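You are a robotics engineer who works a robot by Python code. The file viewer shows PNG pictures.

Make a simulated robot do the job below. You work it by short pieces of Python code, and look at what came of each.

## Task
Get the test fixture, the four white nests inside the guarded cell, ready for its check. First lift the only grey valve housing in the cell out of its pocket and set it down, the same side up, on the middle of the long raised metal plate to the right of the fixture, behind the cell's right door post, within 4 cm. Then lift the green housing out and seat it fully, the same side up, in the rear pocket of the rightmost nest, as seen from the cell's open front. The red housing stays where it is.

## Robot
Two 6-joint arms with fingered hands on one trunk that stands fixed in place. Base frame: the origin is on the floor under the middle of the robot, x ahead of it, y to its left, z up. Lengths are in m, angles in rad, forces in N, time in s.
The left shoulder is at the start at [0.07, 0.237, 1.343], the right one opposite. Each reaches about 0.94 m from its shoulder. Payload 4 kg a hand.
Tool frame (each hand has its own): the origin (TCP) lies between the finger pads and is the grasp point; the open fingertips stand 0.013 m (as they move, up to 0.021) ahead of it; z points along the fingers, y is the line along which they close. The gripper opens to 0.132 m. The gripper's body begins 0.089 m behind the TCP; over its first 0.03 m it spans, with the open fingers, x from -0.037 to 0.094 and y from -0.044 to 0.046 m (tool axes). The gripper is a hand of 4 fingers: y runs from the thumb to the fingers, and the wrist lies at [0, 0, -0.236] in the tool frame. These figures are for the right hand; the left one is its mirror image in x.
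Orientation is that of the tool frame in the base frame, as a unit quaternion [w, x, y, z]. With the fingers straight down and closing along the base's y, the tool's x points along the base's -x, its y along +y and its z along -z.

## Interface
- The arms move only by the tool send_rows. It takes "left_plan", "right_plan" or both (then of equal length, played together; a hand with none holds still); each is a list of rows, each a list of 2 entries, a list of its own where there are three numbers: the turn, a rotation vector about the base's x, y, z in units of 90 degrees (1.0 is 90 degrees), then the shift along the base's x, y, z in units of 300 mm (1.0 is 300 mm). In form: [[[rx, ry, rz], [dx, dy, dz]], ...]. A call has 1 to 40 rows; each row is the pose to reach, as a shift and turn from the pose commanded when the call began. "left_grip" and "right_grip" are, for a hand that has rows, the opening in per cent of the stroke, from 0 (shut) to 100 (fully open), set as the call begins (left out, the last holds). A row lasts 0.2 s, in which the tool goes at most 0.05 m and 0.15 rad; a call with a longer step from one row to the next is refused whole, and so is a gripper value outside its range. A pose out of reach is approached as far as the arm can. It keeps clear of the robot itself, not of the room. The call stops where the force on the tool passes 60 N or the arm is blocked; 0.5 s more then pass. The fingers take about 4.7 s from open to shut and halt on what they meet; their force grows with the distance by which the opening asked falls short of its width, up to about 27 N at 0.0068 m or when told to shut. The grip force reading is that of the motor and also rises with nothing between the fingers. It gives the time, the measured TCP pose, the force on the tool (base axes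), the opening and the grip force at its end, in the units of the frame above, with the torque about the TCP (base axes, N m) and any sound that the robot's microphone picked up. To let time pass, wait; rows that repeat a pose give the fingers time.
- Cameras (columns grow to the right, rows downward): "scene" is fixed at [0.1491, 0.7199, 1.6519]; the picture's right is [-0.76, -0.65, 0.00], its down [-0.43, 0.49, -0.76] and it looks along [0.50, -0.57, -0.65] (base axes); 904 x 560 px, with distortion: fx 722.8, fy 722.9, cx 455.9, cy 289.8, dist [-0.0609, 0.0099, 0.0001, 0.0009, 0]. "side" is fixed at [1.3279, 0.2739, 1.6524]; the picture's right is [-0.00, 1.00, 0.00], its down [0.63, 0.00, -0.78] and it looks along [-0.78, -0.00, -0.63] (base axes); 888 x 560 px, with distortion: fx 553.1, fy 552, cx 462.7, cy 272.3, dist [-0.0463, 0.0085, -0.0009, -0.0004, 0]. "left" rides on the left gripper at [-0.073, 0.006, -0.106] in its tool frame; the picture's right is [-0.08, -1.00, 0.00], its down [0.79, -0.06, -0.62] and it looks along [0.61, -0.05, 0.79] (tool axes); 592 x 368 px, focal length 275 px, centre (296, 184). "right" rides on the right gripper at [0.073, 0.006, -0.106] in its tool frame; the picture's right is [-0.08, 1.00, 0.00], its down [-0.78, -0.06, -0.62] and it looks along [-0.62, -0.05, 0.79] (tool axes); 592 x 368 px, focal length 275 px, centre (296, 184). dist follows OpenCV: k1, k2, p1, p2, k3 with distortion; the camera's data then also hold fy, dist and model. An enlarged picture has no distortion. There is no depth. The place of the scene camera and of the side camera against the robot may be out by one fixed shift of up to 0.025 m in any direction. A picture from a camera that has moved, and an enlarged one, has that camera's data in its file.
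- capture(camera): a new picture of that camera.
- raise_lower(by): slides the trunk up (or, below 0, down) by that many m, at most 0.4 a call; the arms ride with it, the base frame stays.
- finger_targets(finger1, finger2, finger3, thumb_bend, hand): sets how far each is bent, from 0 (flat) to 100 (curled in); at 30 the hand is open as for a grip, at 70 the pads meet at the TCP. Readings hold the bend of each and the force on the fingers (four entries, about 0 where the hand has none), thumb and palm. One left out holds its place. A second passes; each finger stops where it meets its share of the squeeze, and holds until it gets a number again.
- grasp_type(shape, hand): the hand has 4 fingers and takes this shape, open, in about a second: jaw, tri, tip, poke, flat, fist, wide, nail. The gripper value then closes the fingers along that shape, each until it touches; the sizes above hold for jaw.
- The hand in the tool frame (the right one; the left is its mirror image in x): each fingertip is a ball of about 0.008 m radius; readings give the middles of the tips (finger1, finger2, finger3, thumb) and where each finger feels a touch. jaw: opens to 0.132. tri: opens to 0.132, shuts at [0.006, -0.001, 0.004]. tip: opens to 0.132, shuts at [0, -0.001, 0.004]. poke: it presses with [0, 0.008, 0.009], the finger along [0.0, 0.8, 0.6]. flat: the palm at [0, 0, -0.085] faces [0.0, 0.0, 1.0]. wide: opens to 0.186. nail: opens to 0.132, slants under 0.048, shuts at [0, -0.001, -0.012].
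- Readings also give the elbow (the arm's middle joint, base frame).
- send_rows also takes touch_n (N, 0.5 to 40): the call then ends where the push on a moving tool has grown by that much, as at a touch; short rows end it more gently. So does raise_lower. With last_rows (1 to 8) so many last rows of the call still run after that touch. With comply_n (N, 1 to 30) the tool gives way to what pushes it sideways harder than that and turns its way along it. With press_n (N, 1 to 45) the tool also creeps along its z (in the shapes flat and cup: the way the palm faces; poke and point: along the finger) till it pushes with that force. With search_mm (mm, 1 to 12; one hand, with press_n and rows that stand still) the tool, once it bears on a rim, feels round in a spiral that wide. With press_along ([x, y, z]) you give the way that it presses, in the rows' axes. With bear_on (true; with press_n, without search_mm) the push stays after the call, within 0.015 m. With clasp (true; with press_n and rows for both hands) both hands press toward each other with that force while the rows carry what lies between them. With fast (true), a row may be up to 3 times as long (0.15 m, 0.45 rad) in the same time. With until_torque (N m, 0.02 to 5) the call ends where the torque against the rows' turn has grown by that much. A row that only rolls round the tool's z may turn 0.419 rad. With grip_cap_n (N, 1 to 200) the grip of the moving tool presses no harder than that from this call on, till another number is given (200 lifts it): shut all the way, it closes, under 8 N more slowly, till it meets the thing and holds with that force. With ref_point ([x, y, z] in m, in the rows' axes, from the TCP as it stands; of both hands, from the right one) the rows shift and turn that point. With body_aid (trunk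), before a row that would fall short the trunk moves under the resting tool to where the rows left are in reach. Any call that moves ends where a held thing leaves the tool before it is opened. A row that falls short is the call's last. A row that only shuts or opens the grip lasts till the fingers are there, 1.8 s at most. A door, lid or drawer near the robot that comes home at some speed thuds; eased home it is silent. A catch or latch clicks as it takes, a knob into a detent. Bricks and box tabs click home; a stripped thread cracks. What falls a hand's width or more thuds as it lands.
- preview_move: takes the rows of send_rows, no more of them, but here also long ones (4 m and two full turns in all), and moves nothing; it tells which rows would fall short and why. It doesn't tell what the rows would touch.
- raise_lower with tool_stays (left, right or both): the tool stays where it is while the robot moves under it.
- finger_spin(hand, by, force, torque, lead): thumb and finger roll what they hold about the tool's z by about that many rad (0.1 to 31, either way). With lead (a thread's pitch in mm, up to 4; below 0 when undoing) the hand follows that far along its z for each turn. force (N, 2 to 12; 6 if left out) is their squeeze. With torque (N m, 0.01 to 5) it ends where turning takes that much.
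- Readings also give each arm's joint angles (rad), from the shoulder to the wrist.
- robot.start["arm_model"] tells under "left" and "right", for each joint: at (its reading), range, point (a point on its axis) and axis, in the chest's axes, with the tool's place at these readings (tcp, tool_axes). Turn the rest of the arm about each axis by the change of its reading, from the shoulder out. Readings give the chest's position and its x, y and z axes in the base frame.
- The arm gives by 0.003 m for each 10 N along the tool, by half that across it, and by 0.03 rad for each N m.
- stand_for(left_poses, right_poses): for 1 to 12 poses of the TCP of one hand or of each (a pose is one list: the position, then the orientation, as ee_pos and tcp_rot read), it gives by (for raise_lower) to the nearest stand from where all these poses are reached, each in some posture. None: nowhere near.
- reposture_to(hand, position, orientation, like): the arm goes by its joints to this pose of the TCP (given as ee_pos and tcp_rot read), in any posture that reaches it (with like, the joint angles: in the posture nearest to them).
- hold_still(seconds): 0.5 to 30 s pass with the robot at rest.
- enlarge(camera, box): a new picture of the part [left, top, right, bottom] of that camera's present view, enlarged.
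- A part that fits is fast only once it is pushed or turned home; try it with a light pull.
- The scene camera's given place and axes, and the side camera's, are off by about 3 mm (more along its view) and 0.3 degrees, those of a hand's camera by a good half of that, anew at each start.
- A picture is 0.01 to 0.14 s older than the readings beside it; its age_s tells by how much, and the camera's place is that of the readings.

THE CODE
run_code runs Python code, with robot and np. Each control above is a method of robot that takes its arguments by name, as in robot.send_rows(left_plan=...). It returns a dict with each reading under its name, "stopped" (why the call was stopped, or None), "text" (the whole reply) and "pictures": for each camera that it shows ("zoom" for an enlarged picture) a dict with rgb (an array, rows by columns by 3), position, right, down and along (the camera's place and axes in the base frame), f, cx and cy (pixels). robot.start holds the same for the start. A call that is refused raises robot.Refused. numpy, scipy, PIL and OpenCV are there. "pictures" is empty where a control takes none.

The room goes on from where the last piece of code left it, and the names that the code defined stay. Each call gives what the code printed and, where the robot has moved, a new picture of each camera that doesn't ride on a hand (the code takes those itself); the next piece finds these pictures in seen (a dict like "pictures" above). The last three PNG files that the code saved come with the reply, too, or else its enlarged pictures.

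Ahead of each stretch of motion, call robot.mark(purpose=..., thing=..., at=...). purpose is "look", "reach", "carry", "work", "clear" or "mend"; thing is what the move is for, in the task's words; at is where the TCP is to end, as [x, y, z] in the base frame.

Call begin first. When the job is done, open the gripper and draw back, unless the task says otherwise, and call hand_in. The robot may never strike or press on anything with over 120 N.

Request:
begin()

```text
The code runs in /workdir/runs/start0.
time: 0.0
left_ee_pos: [0.2354, 0.3339, 1.3073]
left_tcp_rot: [-0.001, 0.0, 1.0, 0.0]
left_force: [-0.2, 0.3, -0.7]
left_ft_torque: [-0.01, 0.0, -0.01]
left_grip_width: 0.1319
left_grip_force: 0.1
left_shape: jaw
left_bend: [30.0, 30.0, 30.0, 30.0]
left_finger forces: [0.0, 0.0, 0.1, 0.0, 0.0, 0.0]
left_fingertips: [[-0.0231, 0.0743, 0.0054], [-0.0006, 0.0747, 0.0051], [0.0227, 0.0744, 0.005], [0.0003, -0.0762, 0.0047]]
left_joint angles: [0.766, 1.876, 0.0, 2.51, -0.784, 1.808, -0.656]
left_elbow: [0.0174, 0.579, 1.4403]
right_ee_pos: [0.3303, -0.3324, 1.1104]
right_tcp_rot: [-0.001, -0.001, 1.0, 0.0]
right_force: [0.1, -0.4, -0.3]
right_ft_torque: [0.01, -0.04, -0.02]
right_grip_width: 0.132
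right_grip_force: 0.1
right_shape: jaw
right_bend: [30.0, 30.0, 30.0, 30.0]
right_finger forces: [0.0, 0.0, 0.0, 0.0, 0.0, 0.0]
right_fingertips: [[0.0229, 0.0734, 0.0046], [-0.0002, 0.0742, 0.0052], [-0.0229, 0.0744, 0.004], [0.0003, -0.0752, 0.0042]]
right_joint angles: [-0.115, 1.923, 0.0, 2.51, -1.454, 1.218, 2.506]
right_elbow: [0.1135, -0.5744, 1.4611]
trunk travel left (down, up): [-0.825, 0.115]
chest position: [-0.0002, -0.0005, 1.3427]
chest axes: [[1.0, -0.0002, -0.0002], [0.0002, 1.0, 0.0], [0.0002, 0.0, 1.0]]
at 0 s; pictures: scene, side
```

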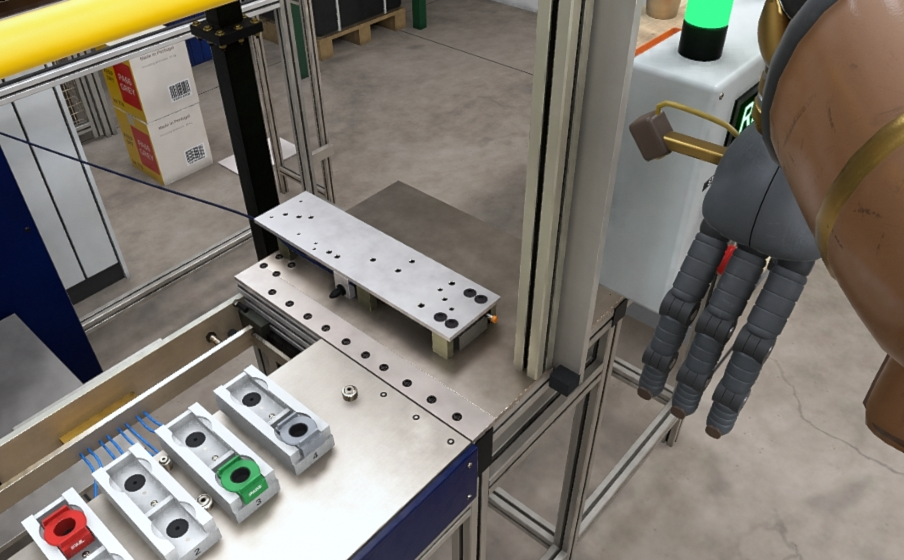

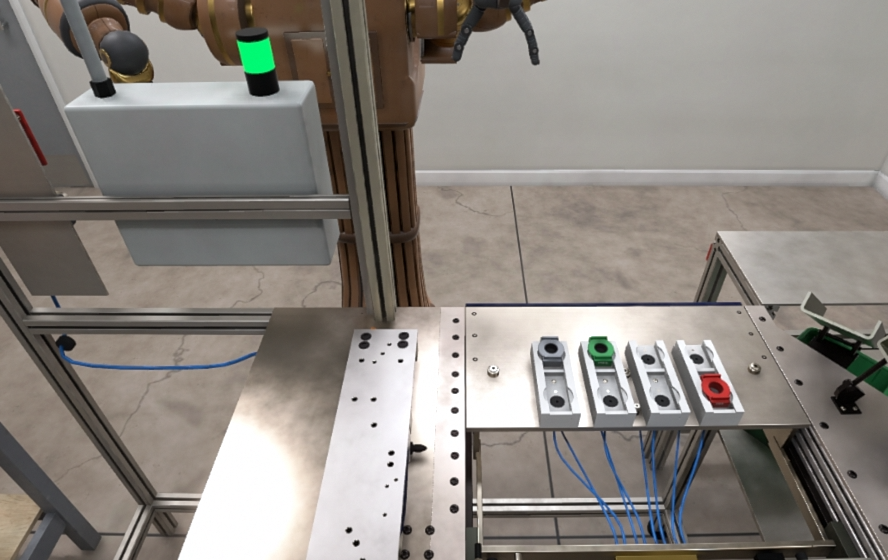

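```python
import numpy as np, cv2, json
from PIL import Image
print(robot.start.keys())
print(robot.start['arm_model'])
for k,v in robot.start['pictures'].items():
    print(k,{a:b for a,b in v.items() if a!='rgb'})
z1=robot.enlarge(camera='side',box=[510,320,660,440])
z2=robot.enlarge(camera='scene',box=[190,350,350,510])
l=robot.capture(camera='left')
print(z1['text'])
for n,z in (('z1',z1),('z2',z2)):
    p=z['pictures']['zoom'];print({a:b for a,b in p.items() if a!='rgb'},p['rgb'].shape)
    Image.fromarray(p['rgb']).save(n+'.png')
Image.fromarray(l['pictures']['left']['rgb']).save('l.png')
```

```text
dict_keys(['stopped', 'text', 'time', 'left_ee_pos', 'left_tcp_rot', 'left_force', 'left_ft_torque', 'left_grip_width', 'left_grip_force', 'left_shape', 'left_bend', 'left_finger forces', 'left_fingertips', 'left_joint angles', 'left_elbow', 'right_ee_pos', 'right_tcp_rot', 'right_force', 'right_ft_torque', 'right_grip_width', 'right_grip_force', 'right_shape', 'right_bend', 'right_finger forces', 'right_fingertips', 'right_joint angles', 'right_elbow', 'trunk travel left (down, up)', 'chest position', 'chest axes', 'pictures', 'arm_model'])
{'left': {'at': [0.7669, 1.87623, 0.0, 2.50996, -0.78348, 1.80816, -0.65659], 'range': [[-1.15192, 2.96706], [-0.40143, 2.56563], [0.0, 0.0], [0.03491, 2.51327], [-2.86234, 2.86234], [-2.00713, 2.00713], [-3.00197, 3.00197]], 'point': [[0.0697, 0.1637, 0.0003], [0.0697, 0.2367, 0.0003], [0.0473, 0.3392, 0.0235], [0.0174, 0.5785, 0.0996], [0.0966, 0.512, 0.1468], [0.2345, 0.3332, 0.2014], [0.2344, 0.3331, 0.1464]], 'axis': [[0.0, -1.0, 0.0], [0.7199, 0.0, 0.6941], [0.0, 0.0, 0.0], [0.6619, 0.3007, -0.6866], [-0.5935, 0.7697, -0.235], [0.7921, 0.6104, -0.0009], [0.0007, 0.0005, 1.0]], 'slides': [False, False, False, False, False, False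, False], 'tcp': [0.2343, 0.3331, -0.035], 'tool_axes': [[-1.0, 0.0, 0.0007], [0.0, 1.0, -0.0005], [-0.0007, -0.0005, -1.0]]}, 'right': {'at': [-0.11589, 1.92335, 0.0, 2.50961, -1.45299, 1.21841, 2.50717], 'range': [[-1.15192, 2.96706], [-0.40143, 2.56563], [0.0, 0.0], [0.03491, 2.51327], [-2.86234, 2.86234], [-2.00713, 2.00713], [-3.00197, 3.00197]], 'point': [[0.0697, -0.1638, 0.0003], [0.0697, -0.2367, 0.0003], [0.074, -0.3377, 0.0371], [0.1151, -0.5731, 0.1195], [0.2015, -0.5077, 0.0853], [0.3303, -0.3318, 0.0052], [0.3303, -0.3317, -0.0498]], 'axis': [[0.0, -1.0, 0.0], [-0.9933, 0.0, 0.1153], [0.0, 0.0, 0.0], [0.1083, 0.3452, 0.9323], [0.5547, 0.7573, -0.3448], [-0.8066, 0.5912, 0.0008], [-0.0005, 0.0007, -1.0]], 'slides': [False, False, False, False, False, False, False], 'tcp': [0.3302, -0.3316, -0.2312], 'tool_axes': [[-1.0, -0.002, 0.0005], [-0.002, 1.0, 0.0007], [-0.0005, 0.0007, -1.0]]}}
scene {'position': array([0.1491, 0.7199, 1.6519]), 'right': array([-0.7565, -0.6539,  0.    ]), 'down': array([-0.4255,  0.4923, -0.7593]), 'along': array([ 0.4966, -0.5745, -0.6507]), 'f': 722.8, 'cx': 455.9, 'cy': 289.8, 'fy': 722.9, 'dist': array([-0.0609,  0.0099,  0.0001,  0.0009,  0.    ]), 'model': 'radial', 'age_s': 0.038}
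right {'position': array([ 0.2587, -0.3269,  1.2161]), 'right': array([ 7.550e-02,  9.971e-01, -7.000e-04]), 'down': array([ 0.785 , -0.0591,  0.6167]), 'along': array([ 0.6149, -0.0471, -0.7872]), 'f': 275.4, 'cx': 296.0, 'cy': 184.0, 'age_s': 0.032}
left {'position': array([0.3067, 0.3376, 1.4137]), 'right': array([ 7.630e-02, -9.971e-01, -2.000e-04]), 'down': array([-0.7849, -0.0602,  0.6168]), 'along': array([-0.615 , -0.0469, -0.7871]), 'f': 275.4, 'cx': 296.0, 'cy': 184.0, 'age_s': 0.042}
side {'position': array([1.3279, 0.2739, 1.6524]), 'right': array([-0.0016,  1.    ,  0.    ]), 'down': array([ 0.6281,  0.001 , -0.7781]), 'along': array([-0.7781, -0.0013, -0.6281]), 'f': 553.1, 'cx': 462.7, 'cy': 272.3, 'fy': 552.0, 'dist': array([-0.0463,  0.0085, -0.0009, -0.0004,  0.    ]), 'model': 'radial', 'age_s': 0.028}
4.60 times; it has an f, cx and cy of its own
{'position': array([1.3279, 0.2739, 1.6524]), 'right': array([-0.0016,  1.    ,  0.    ]), 'down': array([ 0.6281,  0.001 , -0.7781]), 'along': array([-0.7781, -0.0013, -0.6281]), 'f': 2544.5, 'cx': -123.9, 'cy': -220.0, 'age_s': 0.028} (562, 888, 3)
{'position': array([0.1491, 0.7199, 1.6519]), 'right': array([-0.7565, -0.6539,  0.    ]), 'down': array([-0.4255,  0.4923, -0.7593]), 'along': array([ 0.4966, -0.5745, -0.6507]), 'f': 2502.0, 'cx': 1102.8, 'cy': -208.9, 'age_s': 0.038} (564, 904, 3)
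at 0 s; pictures: z1.png, z2.png, l.png
```

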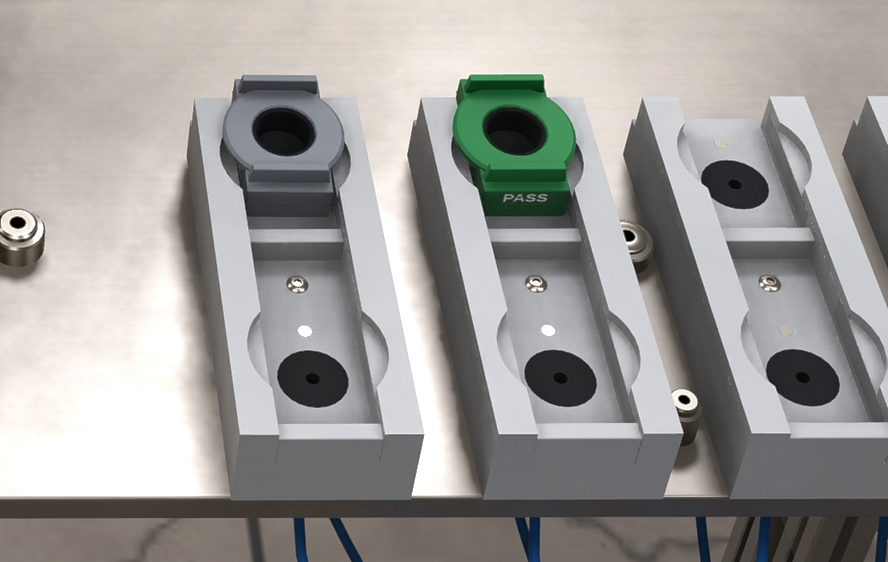

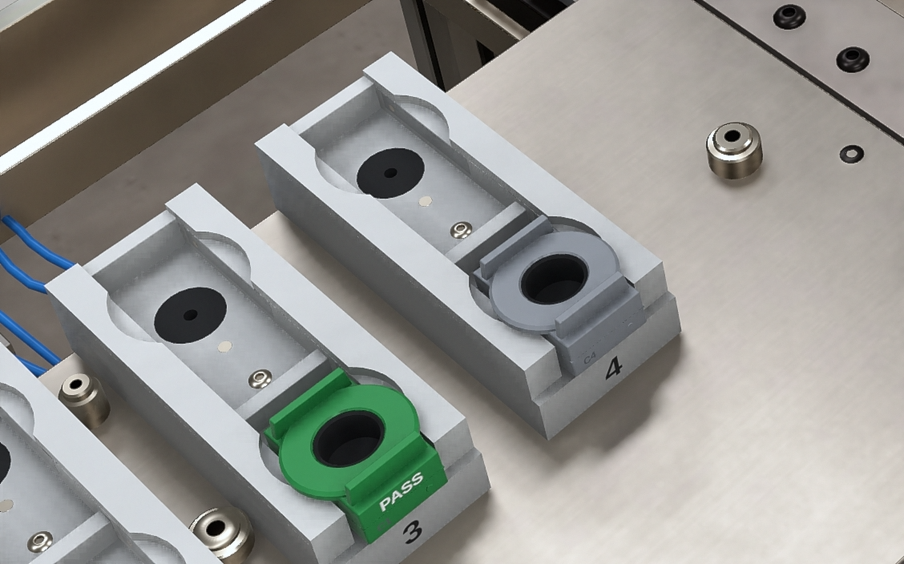

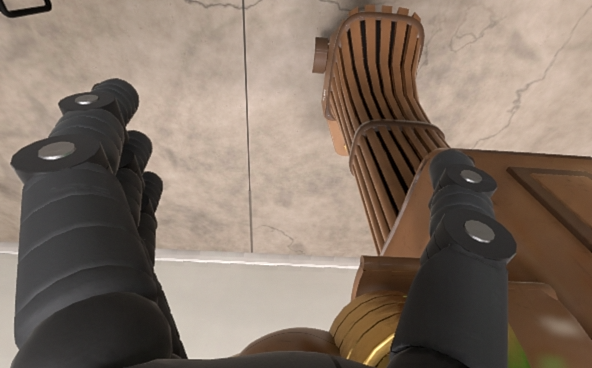

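```python
def cam(p): return {a:b for a,b in p.items() if a!='rgb'}
def ray(c,u,v):
    if 'dist' in c:
        K=np.array([[c['f'],0,c['cx']],[0,c['fy'],c['cy']],[0,0,1]])
        x,y=cv2.undistortPoints(np.array([[[u,v]]],float),K,np.array(c['dist'],float))[0,0]
    else:
        x=(u-c['cx'])/c['f'];y=(v-c['cy'])/c['f']
    d=x*np.array(c['right'])+y*np.array(c['down'])+np.array(c['along'])
    return np.array(c['position'],float),d/np.linalg.norm(d)
def tri(*obs):
    A=np.zeros((3,3));b=np.zeros(3);R=[]
    for c,u,v in obs:
        o,d=ray(c,u,v);M=np.eye(3)-np.outer(d,d);A+=M;b+=M@o;R.append((o,M))
    P=np.linalg.solve(A,b)
    return P,[float(np.linalg.norm(M@(P-o))) for o,M in R]
def onz(c,u,v,z):
    o,d=ray(c,u,v);return o+d*(z-o[2])/d[2]
def proj(c,P):
    q=np.array(P)-np.array(c['position']);x=q@c['right']/(q@c['along']);y=q@c['down']/(q@c['along'])
    if 'dist' in c:
        k1,k2,p1,p2,k3=c['dist'];r2=x*x+y*y;s=1+k1*r2+k2*r2*r2
        x,y=x*s+2*p1*x*y+p2*(r2+2*x*x),y*s+p1*(r2+2*y*y)+2*p2*x*y
        return np.array([x*c['f']+c['cx'],y*c['fy']+c['cy']])
    return np.array([x*c['f']+c['cx'],y*c['f']+c['cy']])
Z={}
def zoom(n,camera,box,save=True):
    p=robot.enlarge(camera=camera,box=box)['pictures']['zoom'];Z[n]=p
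    if save: Image.fromarray(p['rgb']).save(n+'.png')
    return p
Z['z1']=z1['pictures']['zoom'];Z['z2']=z2['pictures']['zoom']
np.set_printoptions(precision=4,suppress=True)
S=robot.start['pictures']['scene'];D=robot.start['pictures']['side']
a,b=Z['z1'],Z['z2']
for n,pa,pb in [('grey hole top',(284,131),(553,279)),('green hole',(516,131),(349,438)),('n4 rear pad',(313,378),(390,173)),('n3 rear pad',(560,377),(190,315)),
 ('n4 rear corner right',(239,435),(391,52)),('n4 rear corner left',(424,434),(255,142)),('n4 front right',(195,98),(662,263)),('n4 front left',(357,98),(527,371)),('n4 screw',(297,283),(461,229)),('n3 screw',(536,283),(260,378)),('bolt',(17,222),(732,135)),('n3 rear corner r',(492,435),(196,183)),('n3 rear l',(684,434),(44,285))]:
    print(n,*tri((a,*pa),(b,*pb)))
zoom('z3','side',[300,310,460,560]);zoom('z4','scene',[230,170,530,380]);zoom('z5','scene',[255,390,345,470])
```

```text
grey hole top [0.6623 0.4254 0.9455] [0.0016152706600312352, 0.0016152706600312556]
green hole [0.6622 0.5129 0.9455] [0.001762805335675143, 0.0017628053356748647]
n4 rear pad [0.7623 0.4252 0.9261] [0.0017092700815247582, 0.0017092700815248122]
n3 rear pad [0.7621 0.5124 0.9263] [0.0013187977815911304, 0.0013187977815913234]
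n4 rear corner right [0.7985 0.3937 0.9422] [0.0016859134986276808, 0.001685913498627726]
n4 rear corner left [0.7987 0.4558 0.943 ] [0.0017738521258045922, 0.0017738521258045452]
n4 front right [0.6412 0.3939 0.9417] [0.0018410601059309323, 0.0018410601059308878]
n4 front left [0.6412 0.4559 0.9418] [0.0022610656270885886, 0.002261065627088609]
n4 screw [0.7199 0.4248 0.9266] [0.0017350810941202546, 0.001735081094120153]
n3 screw [0.7199 0.5123 0.9265] [0.0014439786804303913, 0.001443978680430562]
bolt [0.6837 0.3241 0.9188] [0.0021362768305824087, 0.002136276830582468]
n3 rear corner r [0.7988 0.4801 0.942 ] [0.0004707488649773545, 0.00047074886497743755]
n3 rear l [0.7987 0.5436 0.9429] [0.001495679092865938, 0.0014956790928661232]
at 0 s; pictures: z3.png, z4.png, z5.png
```

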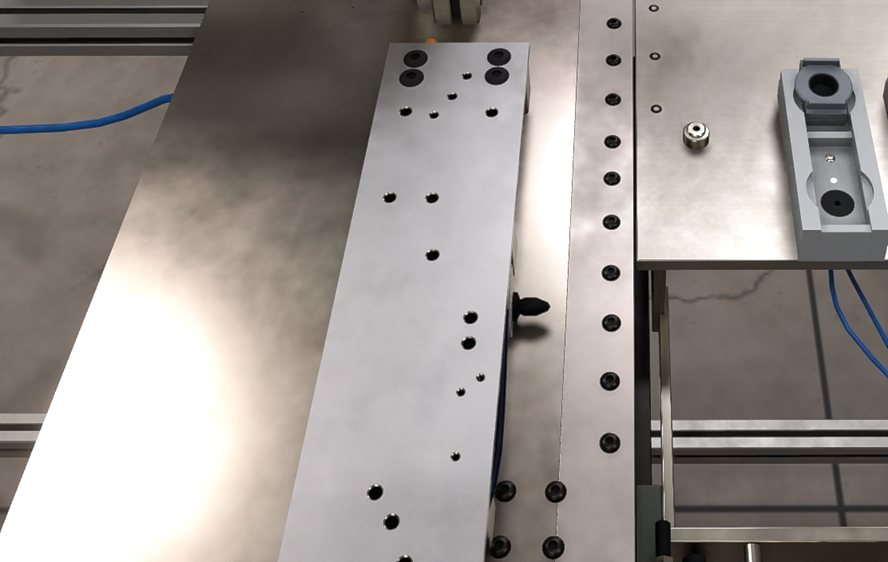

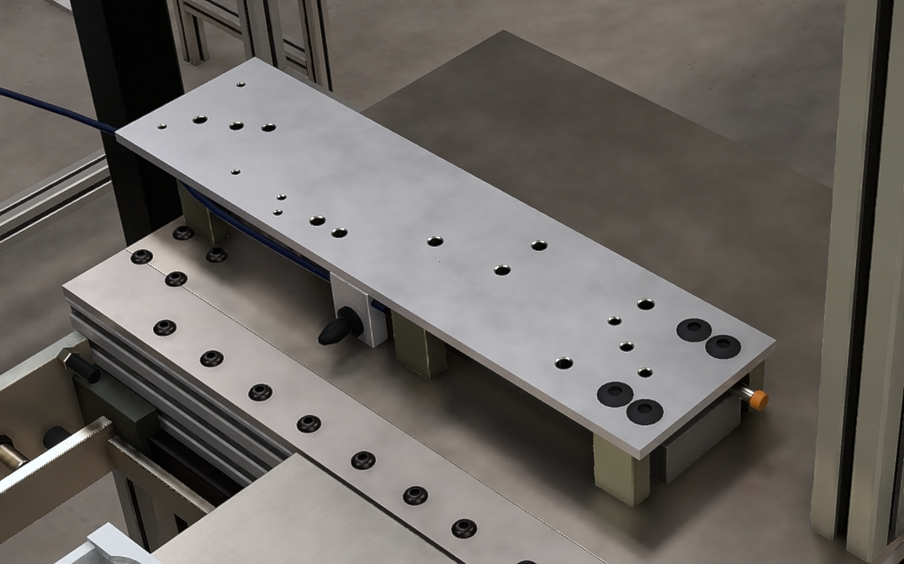

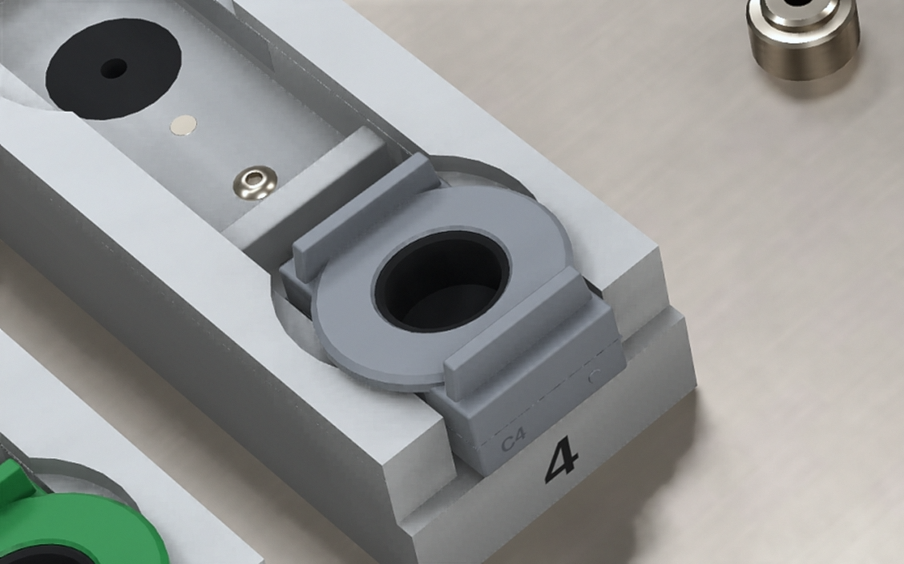

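```python
a,b=Z['z3'],Z['z4']
for n,pa,pb in [('front right corner',(389,43),(776,340)),('front left corner',(529,43),(641,452)),('hole',(432,255),(435,241)),('hole',(390,198),(539,245)),('hole',(432,198),(502,270)),('hole',(375,492),(268,127)),('hole',(391,522),(236,125)),('hole',(455,456),(235,172))]:
    print(n,*tri((a,*pa),(b,*pb)))
for uv in [(776,340),(641,452),(115,132),(254,57)]:
    print(onz(b,*uv,0.97))
zoom('z6','side',[525,325,625,385]);zoom('z7','side',[430,0,570,90]);zoom('z8','scene',[610,310,780,450])
```

```text
front right corner [0.6224 0.0755 0.9532] [0.0030570990609252026, 0.0030570990609251696]
front left corner [0.6217 0.1892 0.9523] [0.0029263216030599353, 0.0029263216030599123]
hole [0.8273 0.1368 0.9541] [0.002747312894351421, 0.0027473128943514245]
hole [0.7787 0.1003 0.9539] [0.003253315625937816, 0.0032533156259379413]
hole [0.779  0.1305 0.9539] [0.0029032099560148666, 0.002903209956015029]
hole [0.9898 0.1248 0.9548] [0.0026036501345447238, 0.0026036501345446618]
hole [1.0068 0.1366 0.9548] [0.002653228579923557, 0.002653228579923746]
hole [0.9685 0.1688 0.9546] [0.0022370333595488584, 0.002237033359548895]
[0.6112 0.0871 0.97  ]
[0.6096 0.1992 0.97  ]
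[1.0387 0.1998 0.97  ]
[1.0394 0.0888 0.97  ]
at 0 s; pictures: z6.png, z7.png, z8.png
```

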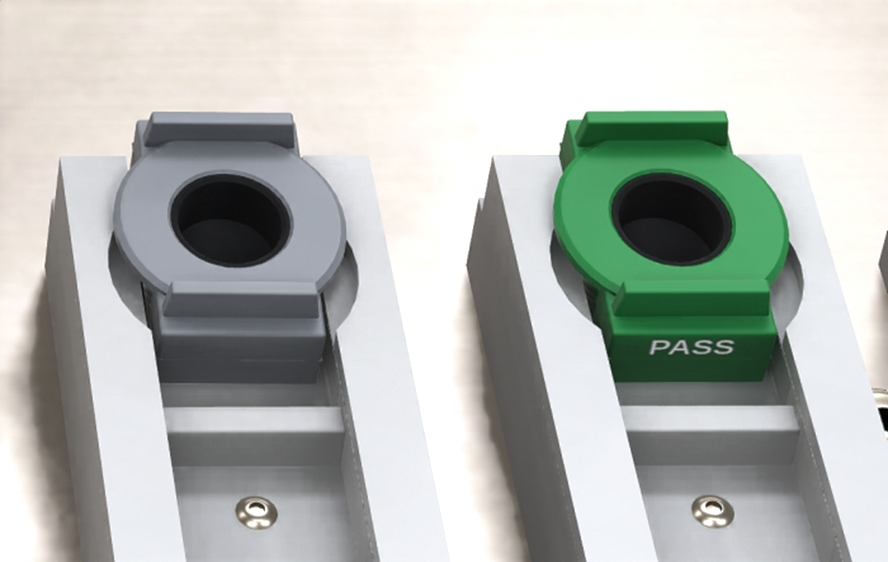

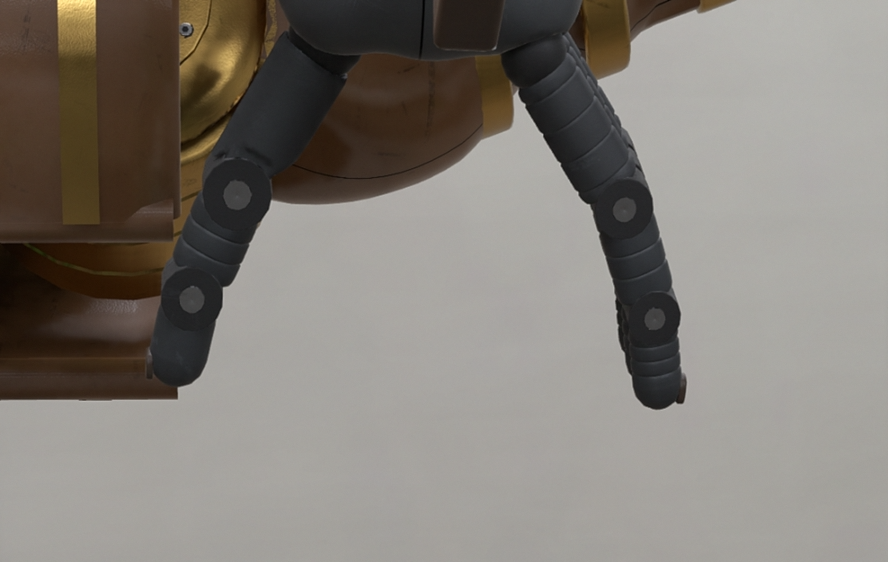

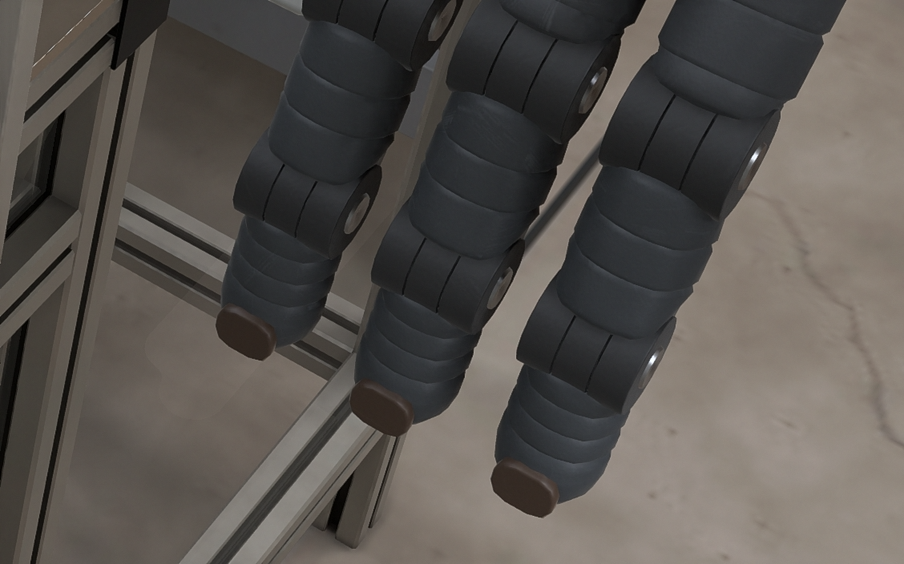

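```python
from scipy.spatial.transform import Rotation as Rot
def Rq(q): return Rot.from_quat([q[1],q[2],q[3],q[0]])
def qR(R): q=R.as_quat(); return [float(q[3]),float(q[0]),float(q[1]),float(q[2])]
def tips(r,h='left'): return np.array(r[h+'_ee_pos'])+Rq(r[h+'_tcp_rot']).apply(np.array(r[h+'_fingertips']))
T=tips(robot.start);print(T)
for n in ('z7','z8'):
    im=Z[n]['rgb'].copy()
    for t in T:
        uv=proj(Z[n],t);r=Z[n]['f']*0.008/((t-Z[n]['position'])@Z[n]['along']);print(n,uv,r)
        cv2.circle(im,tuple(int(x) for x in uv),int(r),(255,0,0),1)
    Image.fromarray(im).save(n+'m.png')
print(tri((Z['z7'],657,386),(Z['z8'],272,303)))
for uv in [(776,340),(641,452),(115,132),(254,57)]:
    print(onz(Z['z4'],*uv,0.956))
```

```text
[[0.2585 0.4082 1.3019]
 [0.236  0.4086 1.3022]
 [0.2127 0.4083 1.3023]
 [0.2351 0.2577 1.3026]]
z7 [648.7944 402.711 ] 25.562296315162044
z7 [643.1387 378.0452] 25.149018274141337
z7 [635.2115 353.9954] 24.731860154394294
z7 [168.7972 375.5956] 25.13389504238862
z8 [246.5645 328.5493] 49.748318159129425
z8 [372.9509 399.79  ] 51.03506613634406
z8 [512.7004 475.604 ] 52.37414652802418
z8 [763.8285 -74.747 ] 42.84087481303729
(array([0.2565, 0.4089, 1.3078]), [0.002144463124721562, 0.0021444631247217417])
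[0.6207 0.0742 0.956 ]
[0.6191 0.1885 0.956 ]
[1.057  0.1891 0.956 ]
[1.0577 0.0759 0.956 ]
at 0 s; pictures: z7m.png, z8m.png
```

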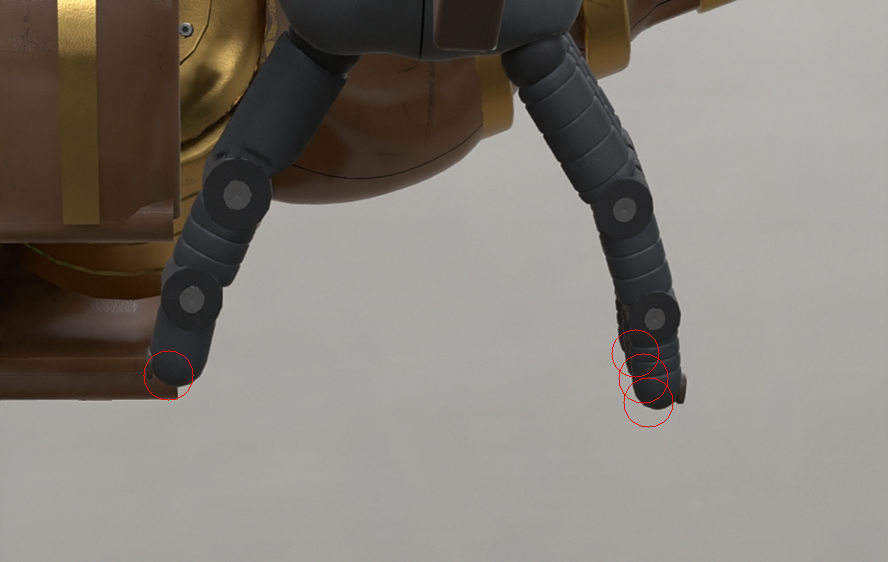

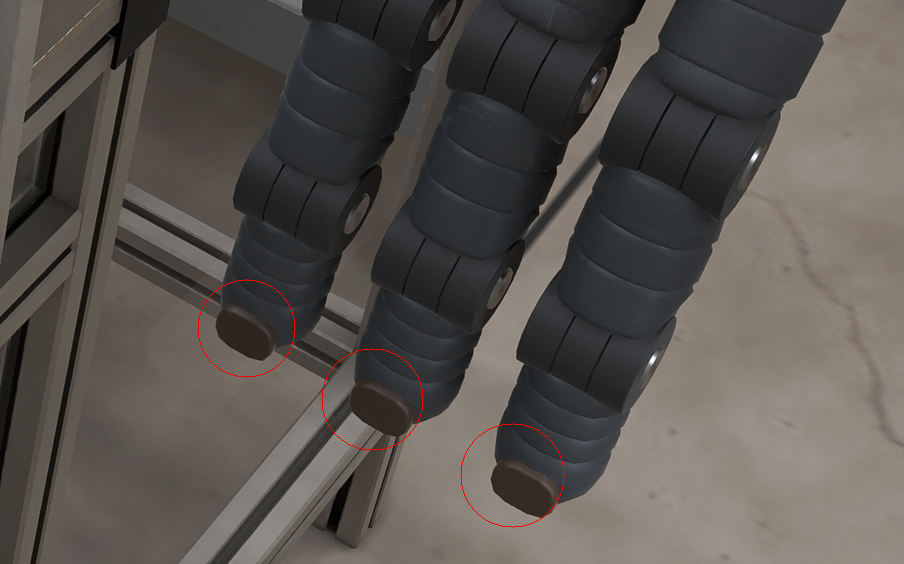

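```python
zoom('r1','scene',[15,480,125,560]);zoom('r2','side',[680,355,760,430]);zoom('p1','scene',[205,355,305,435])
```

```text
at 0 s; pictures: r1.png, r2.png, p1.png
```

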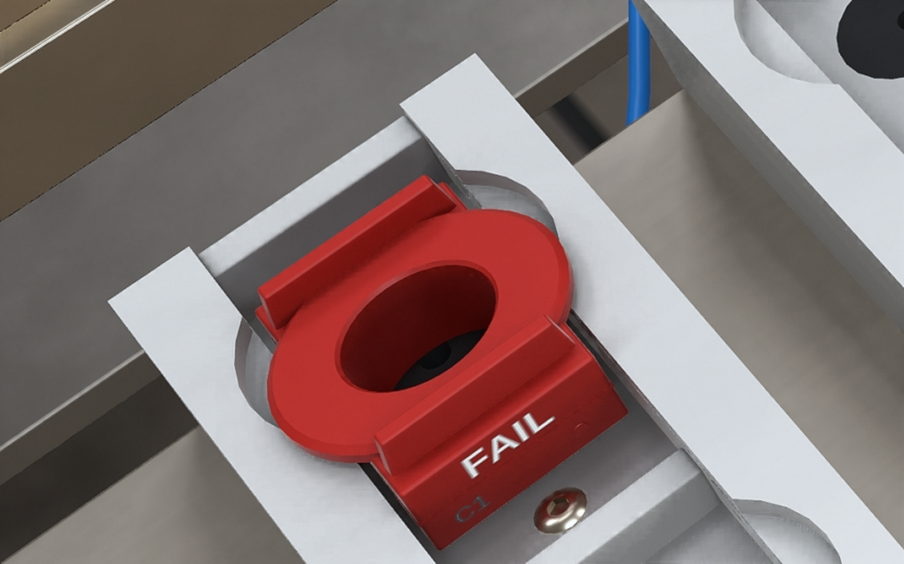

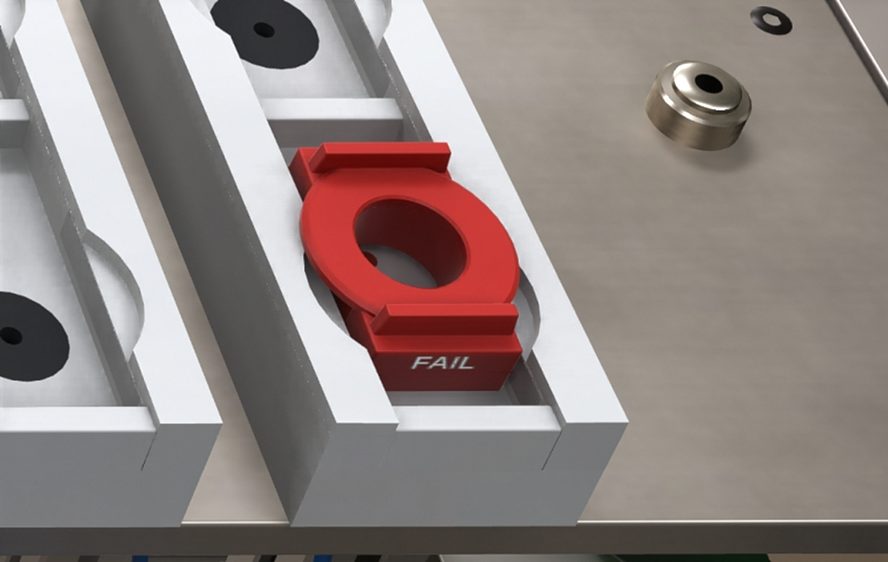

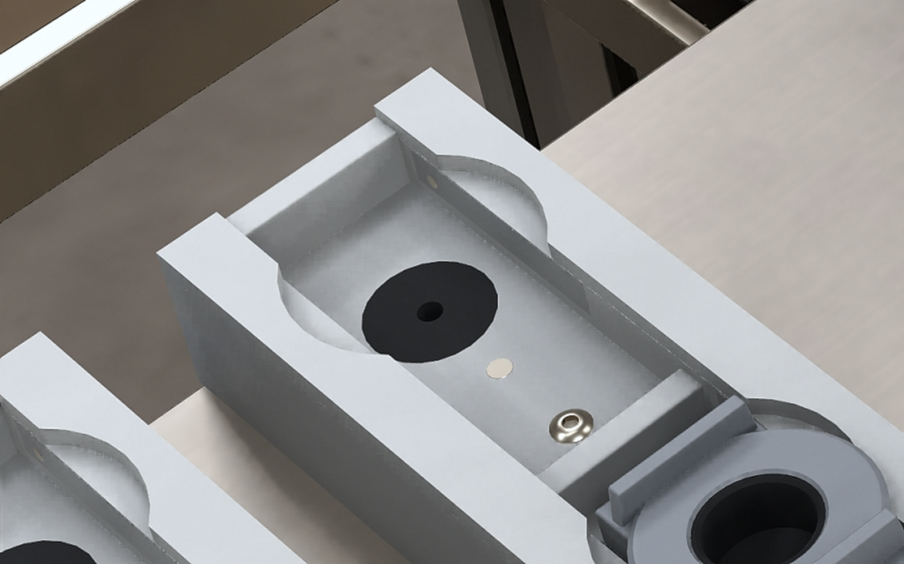

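```python
zoom('g1','scene',[200,440,290,520]);zoom('p2','side',[520,360,600,435]);zoom('post1','scene',[480,250,680,420])
```

```text
at 0 s; pictures: g1.png, p2.png, post1.png
```

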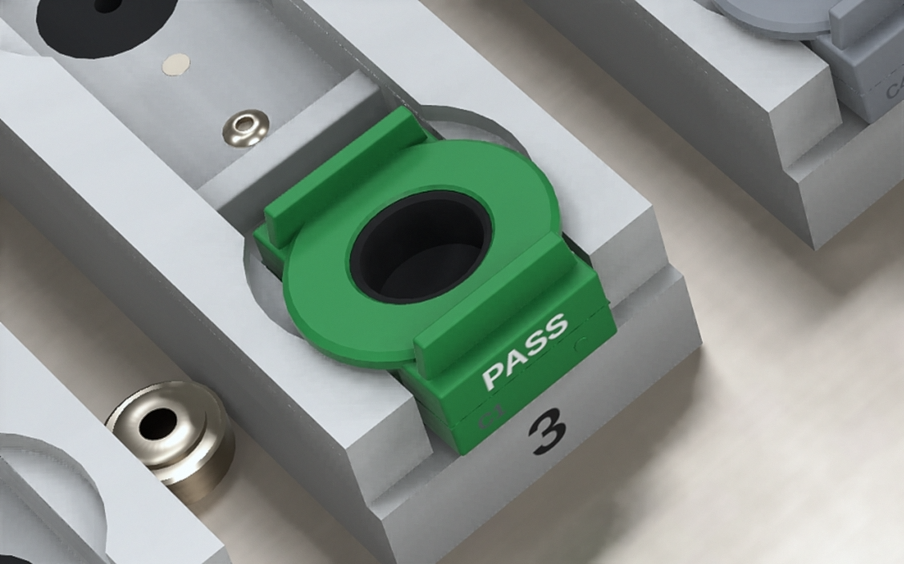

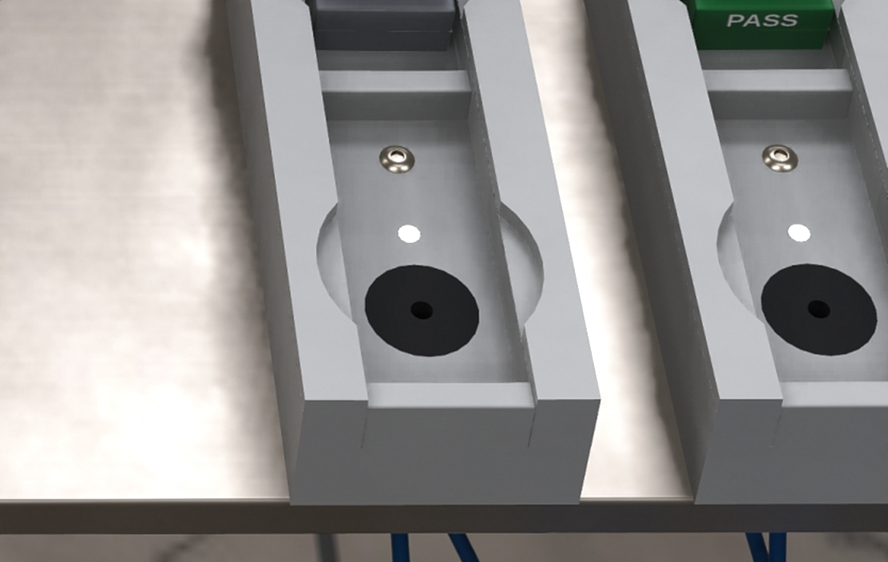

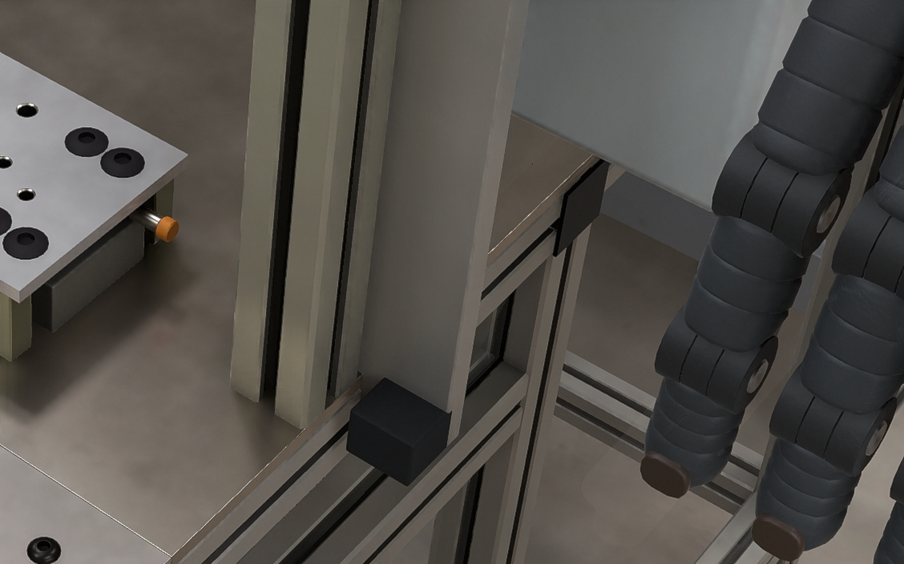

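```python
def pr(n,*obs):
    P,e=tri(*obs);print(f'{n:34s}',P,round(e[0],4));return P
a,b=Z['z6'],Z['g1']
pr('green front rib top -y front',(a,584,111),(b,562,236))
pr('green front rib top +y front',(a,727,111),(b,422,347))
pr('green rear rib top -y rear',(a,625,291),(b,402,105))
pr('green rear rib top +y rear',(a,771,290),(b,264,209))
pr('green body top front -y',(a,568,120),(b,597,272))
pr('green body top rear +y',(a,777,335),(b,254,233))
pr('green hole',(a,671,219),(b,421,246))
pr('n3 front -y',(a,495,155),(b,651,205))
pr('n3 front +y',(a,802,155),(b,345,449))
b=Z['z5']
pr('grey front rib top -y front',(a,152,112),(b,579,274))
pr('grey front rib top +y front',(a,294,112),(b,451,368))
pr('grey rear rib top -y rear',(a,172,293),(b,420,152))
pr('grey rear rib top +y rear',(a,318,292),(b,293,243))
pr('grey body top front -y',(a,136,121),(b,612,307))
pr('grey body top rear +y',(a,325,336),(b,279,267))
pr('grey hole',(a,231,220),(b,442,281))
a,b=Z['p2'],Z['p1']
pr('n4 rear -y outer',(a,304,400),(b,431,67))
pr('n4 rear -y inner',(a,367,400),(b,374,106))
pr('n4 rear +y inner',(a,537,400),(b,217,212))
pr('n4 rear +y outer',(a,600,400),(b,156,252))
pr('rear wall top front -y',(a,366,383),(b,396,132))
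pr('pad',(a,422,310),(b,429,311))
pr('relief -y rear',(a,356,325),(b,436,155))
pr('relief -y front',(a,337,202),(b,549,248))
pr('relief +y rear',(a,524,326),(b,278,263))
pr('relief +y front',(a,500,202),(b,388,355))
pr('divider top rear -y',(a,322,91),(b,679,368))
pr('divider top front -y',(a,320,71),(b,702,386))
a,b=Z['r2'],Z['r1']
pr('red hole',(a,411,243),(b,418,327))
pr('red front rib -y',(a,324,143),(b,553,321))
pr('red front rib +y',(a,447,143),(b,380,445))
pr('red rear rib -y',(a,389,317),(b,424,175))
pr('red rear rib +y',(a,518,316),(b,257,290))
pr('n1 rear -y',(a,336,423),(b,475,53))
pr('n1 rear +y',(a,628,422),(b,108,301))
b=Z['post1']
for uv in [(231,390),(303,430),(360,385),(408,485),(347,450),(448,445)]:
    print(uv,onz(b,*uv,0.905))
zoom('post2','side',[320,200,460,350])
```

```text
green front rib top -y front       [0.6402 0.4983 0.9532] 0.0012
green front rib top +y front       [0.6402 0.5268 0.9533] 0.0014
green rear rib top -y rear         [0.6851 0.4986 0.9496] 0.0013
green rear rib top +y rear         [0.685  0.5268 0.9498] 0.0014
green body top front -y            [0.6353 0.4968 0.9458] 0.0015
green body top rear +y             [0.6888 0.5285 0.9412] 0.0015
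green hole                         [0.6621 0.5126 0.9453] 0.0013
n3 front -y                        [0.6416 0.4814 0.9422] 0.0016
n3 front +y                        [0.6415 0.5435 0.9421] 0.0013
grey front rib top -y front        [0.6398 0.4116 0.9528] 0.0017
grey front rib top +y front        [0.6405 0.4397 0.9535] 0.0018
grey rear rib top -y rear          [0.685  0.4106 0.9492] 0.0018
grey rear rib top +y rear          [0.6854 0.4388 0.9498] 0.0018
grey body top front -y             [0.635  0.4094 0.9454] 0.0018
grey body top rear +y              [0.6893 0.4405 0.9416] 0.0018
grey hole                          [0.6622 0.4252 0.9453] 0.0018
n4 rear -y outer                   [0.7986 0.3937 0.9426] 0.0018
n4 rear -y inner                   [0.7986 0.407  0.9425] 0.0017
n4 rear +y inner                   [0.7986 0.4428 0.9425] 0.0016
n4 rear +y outer                   [0.7987 0.456  0.9426] 0.0015
rear wall top front -y             [0.7922 0.4075 0.9399] 0.002
pad                                [0.7625 0.425  0.926 ] 0.0018
relief -y rear                     [0.7792 0.407  0.9424] 0.0017
relief -y front                    [0.745  0.4071 0.9413] 0.0016
relief +y rear                     [0.7794 0.4429 0.9424] 0.0017
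relief +y front                    [0.7458 0.4428 0.9422] 0.0016
divider top rear -y                [0.7082 0.4079 0.9359] 0.0022
divider top front -y               [0.7019 0.4079 0.9356] 0.0024
red hole                           [0.7523 0.685  0.946 ] 0.0009
red front rib -y                   [0.7303 0.6708 0.9538] 0.0012
red front rib +y                   [0.7302 0.699  0.9537] 0.0007
red rear rib -y                    [0.7756 0.671  0.9497] 0.0008
red rear rib +y                    [0.7754 0.699  0.9498] 0.0007
n1 rear -y                         [0.7982 0.6534 0.9429] 0.001
n1 rear +y                         [0.798  0.7158 0.943 ] 0.0008
(231, 390) [0.5465 0.1355 0.905 ]
(303, 430) [0.5097 0.134  0.905 ]
(360, 385) [0.5065 0.097  0.905 ]
(408, 485) [0.4591 0.1304 0.905 ]
(347, 450) [0.4892 0.1311 0.905 ]
(448, 445) [0.4589 0.1012 0.905 ]
at 0 s; pictures: post2.png
```

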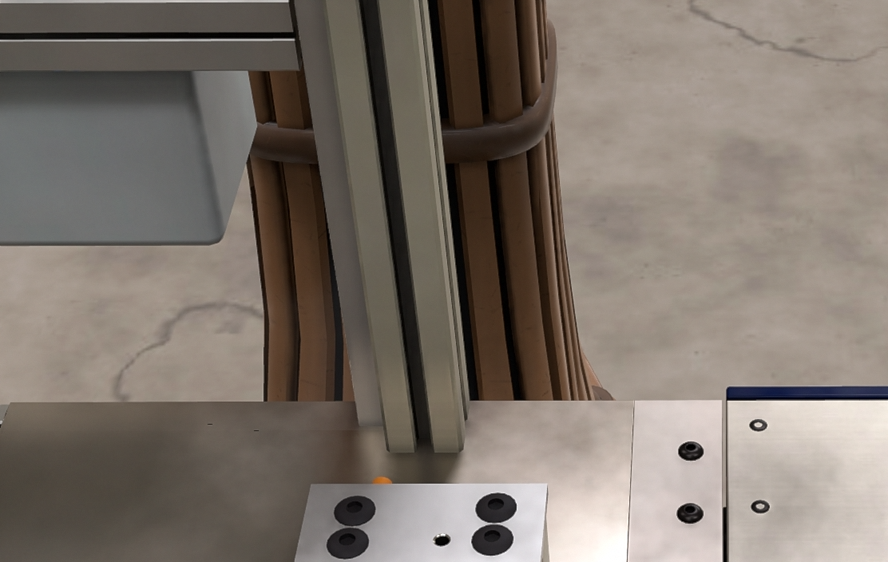

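```python
def ony(c,u,v,y):
    o,d=ray(c,u,v);return o+d*(y-o[1])/d[1]
def onx(c,u,v,x):
    o,d=ray(c,u,v);return o+d*(x-o[0])/d[0]
b=Z['g1']
print('green front +y top/bot',ony(b,441,397,0.5275),ony(b,465,455,0.5275))
print('green front -y top/bot',ony(b,597,272,0.4958),ony(b,617,330,0.4958))
print('green rib',ony(b,422,347,0.5258),ony(b,430,379,0.5258),ony(b,413,335,0.5258),ony(b,264,209,0.5258),ony(b,272,219,0.5258),ony(b,277,248,0.5258),ony(b,254,233,0.5275))
print('nest front',[ony(b,*uv,0.5425) for uv in [(345,449),(368,504),(382,520)]],[ony(b,*uv,0.4804) for uv in [(651,205),(669,263),(683,277),(703,343)]])
b=Z['r1']
print('red',ony(b,404,498,0.7),ony(b,440,550,0.7),ony(b,593,358,0.6685),ony(b,628,410,0.6685))
pr('post foot',(Z['post2'],464,452),(Z['post1'],231,390))
pr('n2 front pad',(Z['z1'],734,184),(S,177,527))
zoom('n2a','scene',[130,490,230,560]);zoom('n2b','side',[615,330,695,390]);zoom('top','scene',[0,0,400,250])
```

```text
green front +y top/bot [0.6337 0.5275 0.9473] [0.632  0.5275 0.9322]
green front -y top/bot [0.6338 0.4958 0.9472] [0.6327 0.4958 0.9315]
green rib [0.6388 0.5258 0.9545] [0.6399 0.5258 0.9443] [0.6407 0.5258 0.956 ] [0.6838 0.5258 0.9508] [0.6819 0.5258 0.9497] [0.6843 0.5258 0.9392] [0.6873 0.5275 0.9426]
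nest front [array([0.6404, 0.5425, 0.943 ]), array([0.6392, 0.5425, 0.9282]), array([0.6358, 0.5425, 0.927 ])] [array([0.6399, 0.4804, 0.944 ]), array([0.6392, 0.4804, 0.9279]), array([0.6356, 0.4804, 0.9272]), array([0.6349, 0.4804, 0.9082])]
red [0.7233 0.7    0.9475] [0.7249 0.7    0.9294] [0.7225 0.6685 0.9491] [0.7195 0.6685 0.9366]
post foot                          [0.5477 0.1381 0.9031] 0.0034
n2 front pad                       [0.6722 0.5974 0.9267] 0.0009
at 0 s; pictures: n2a.png, n2b.png, top.png
```

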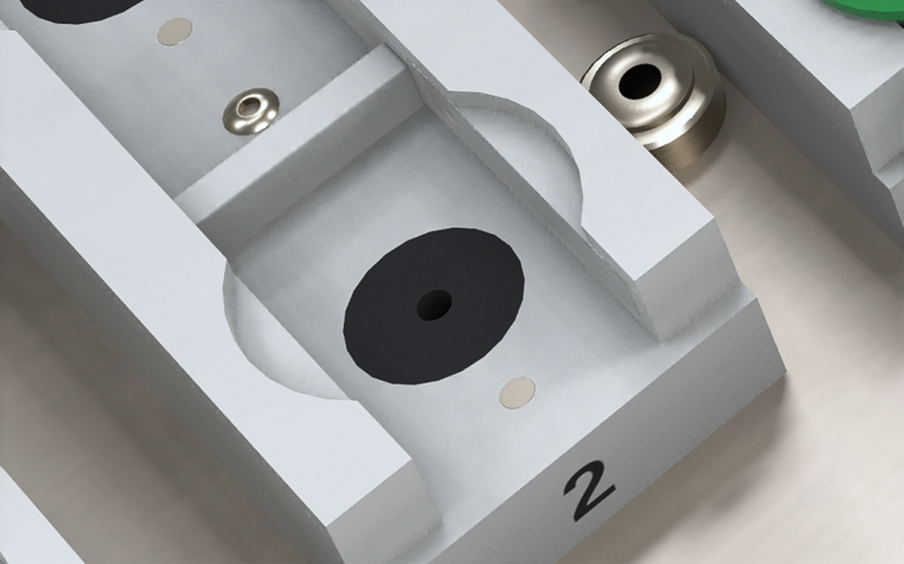

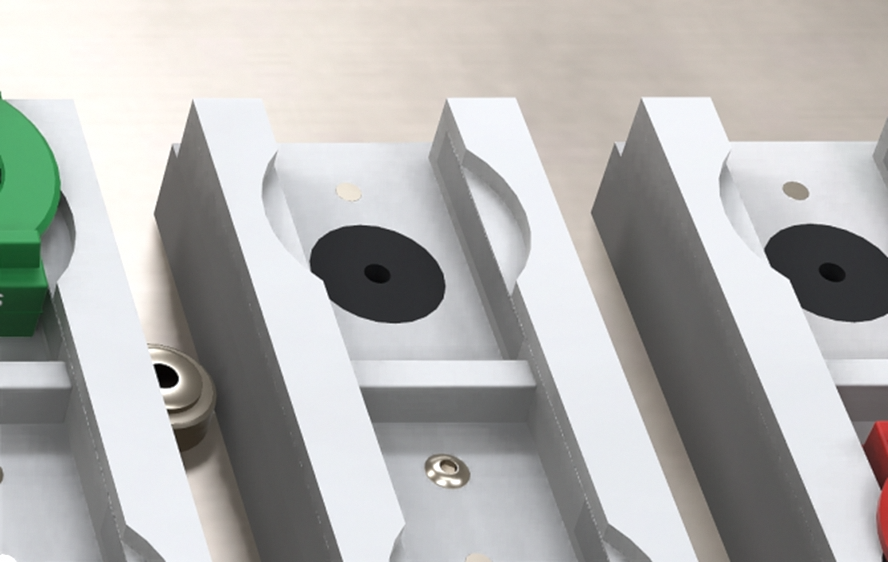

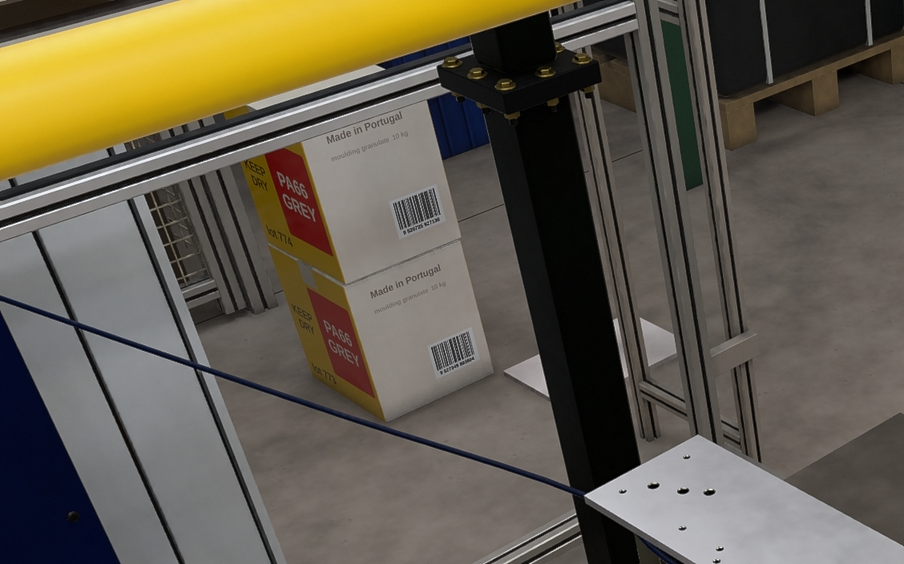

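```python
Image.fromarray(robot.start['pictures']['right']['rgb']).resize((1184,736),Image.LANCZOS).save('r.png')
zoom('sideL','side',[0,0,444,280]);zoom('sceneR','scene',[600,0,904,330])
```

```text
at 0 s; pictures: r.png, sideL.png, sceneR.png
```

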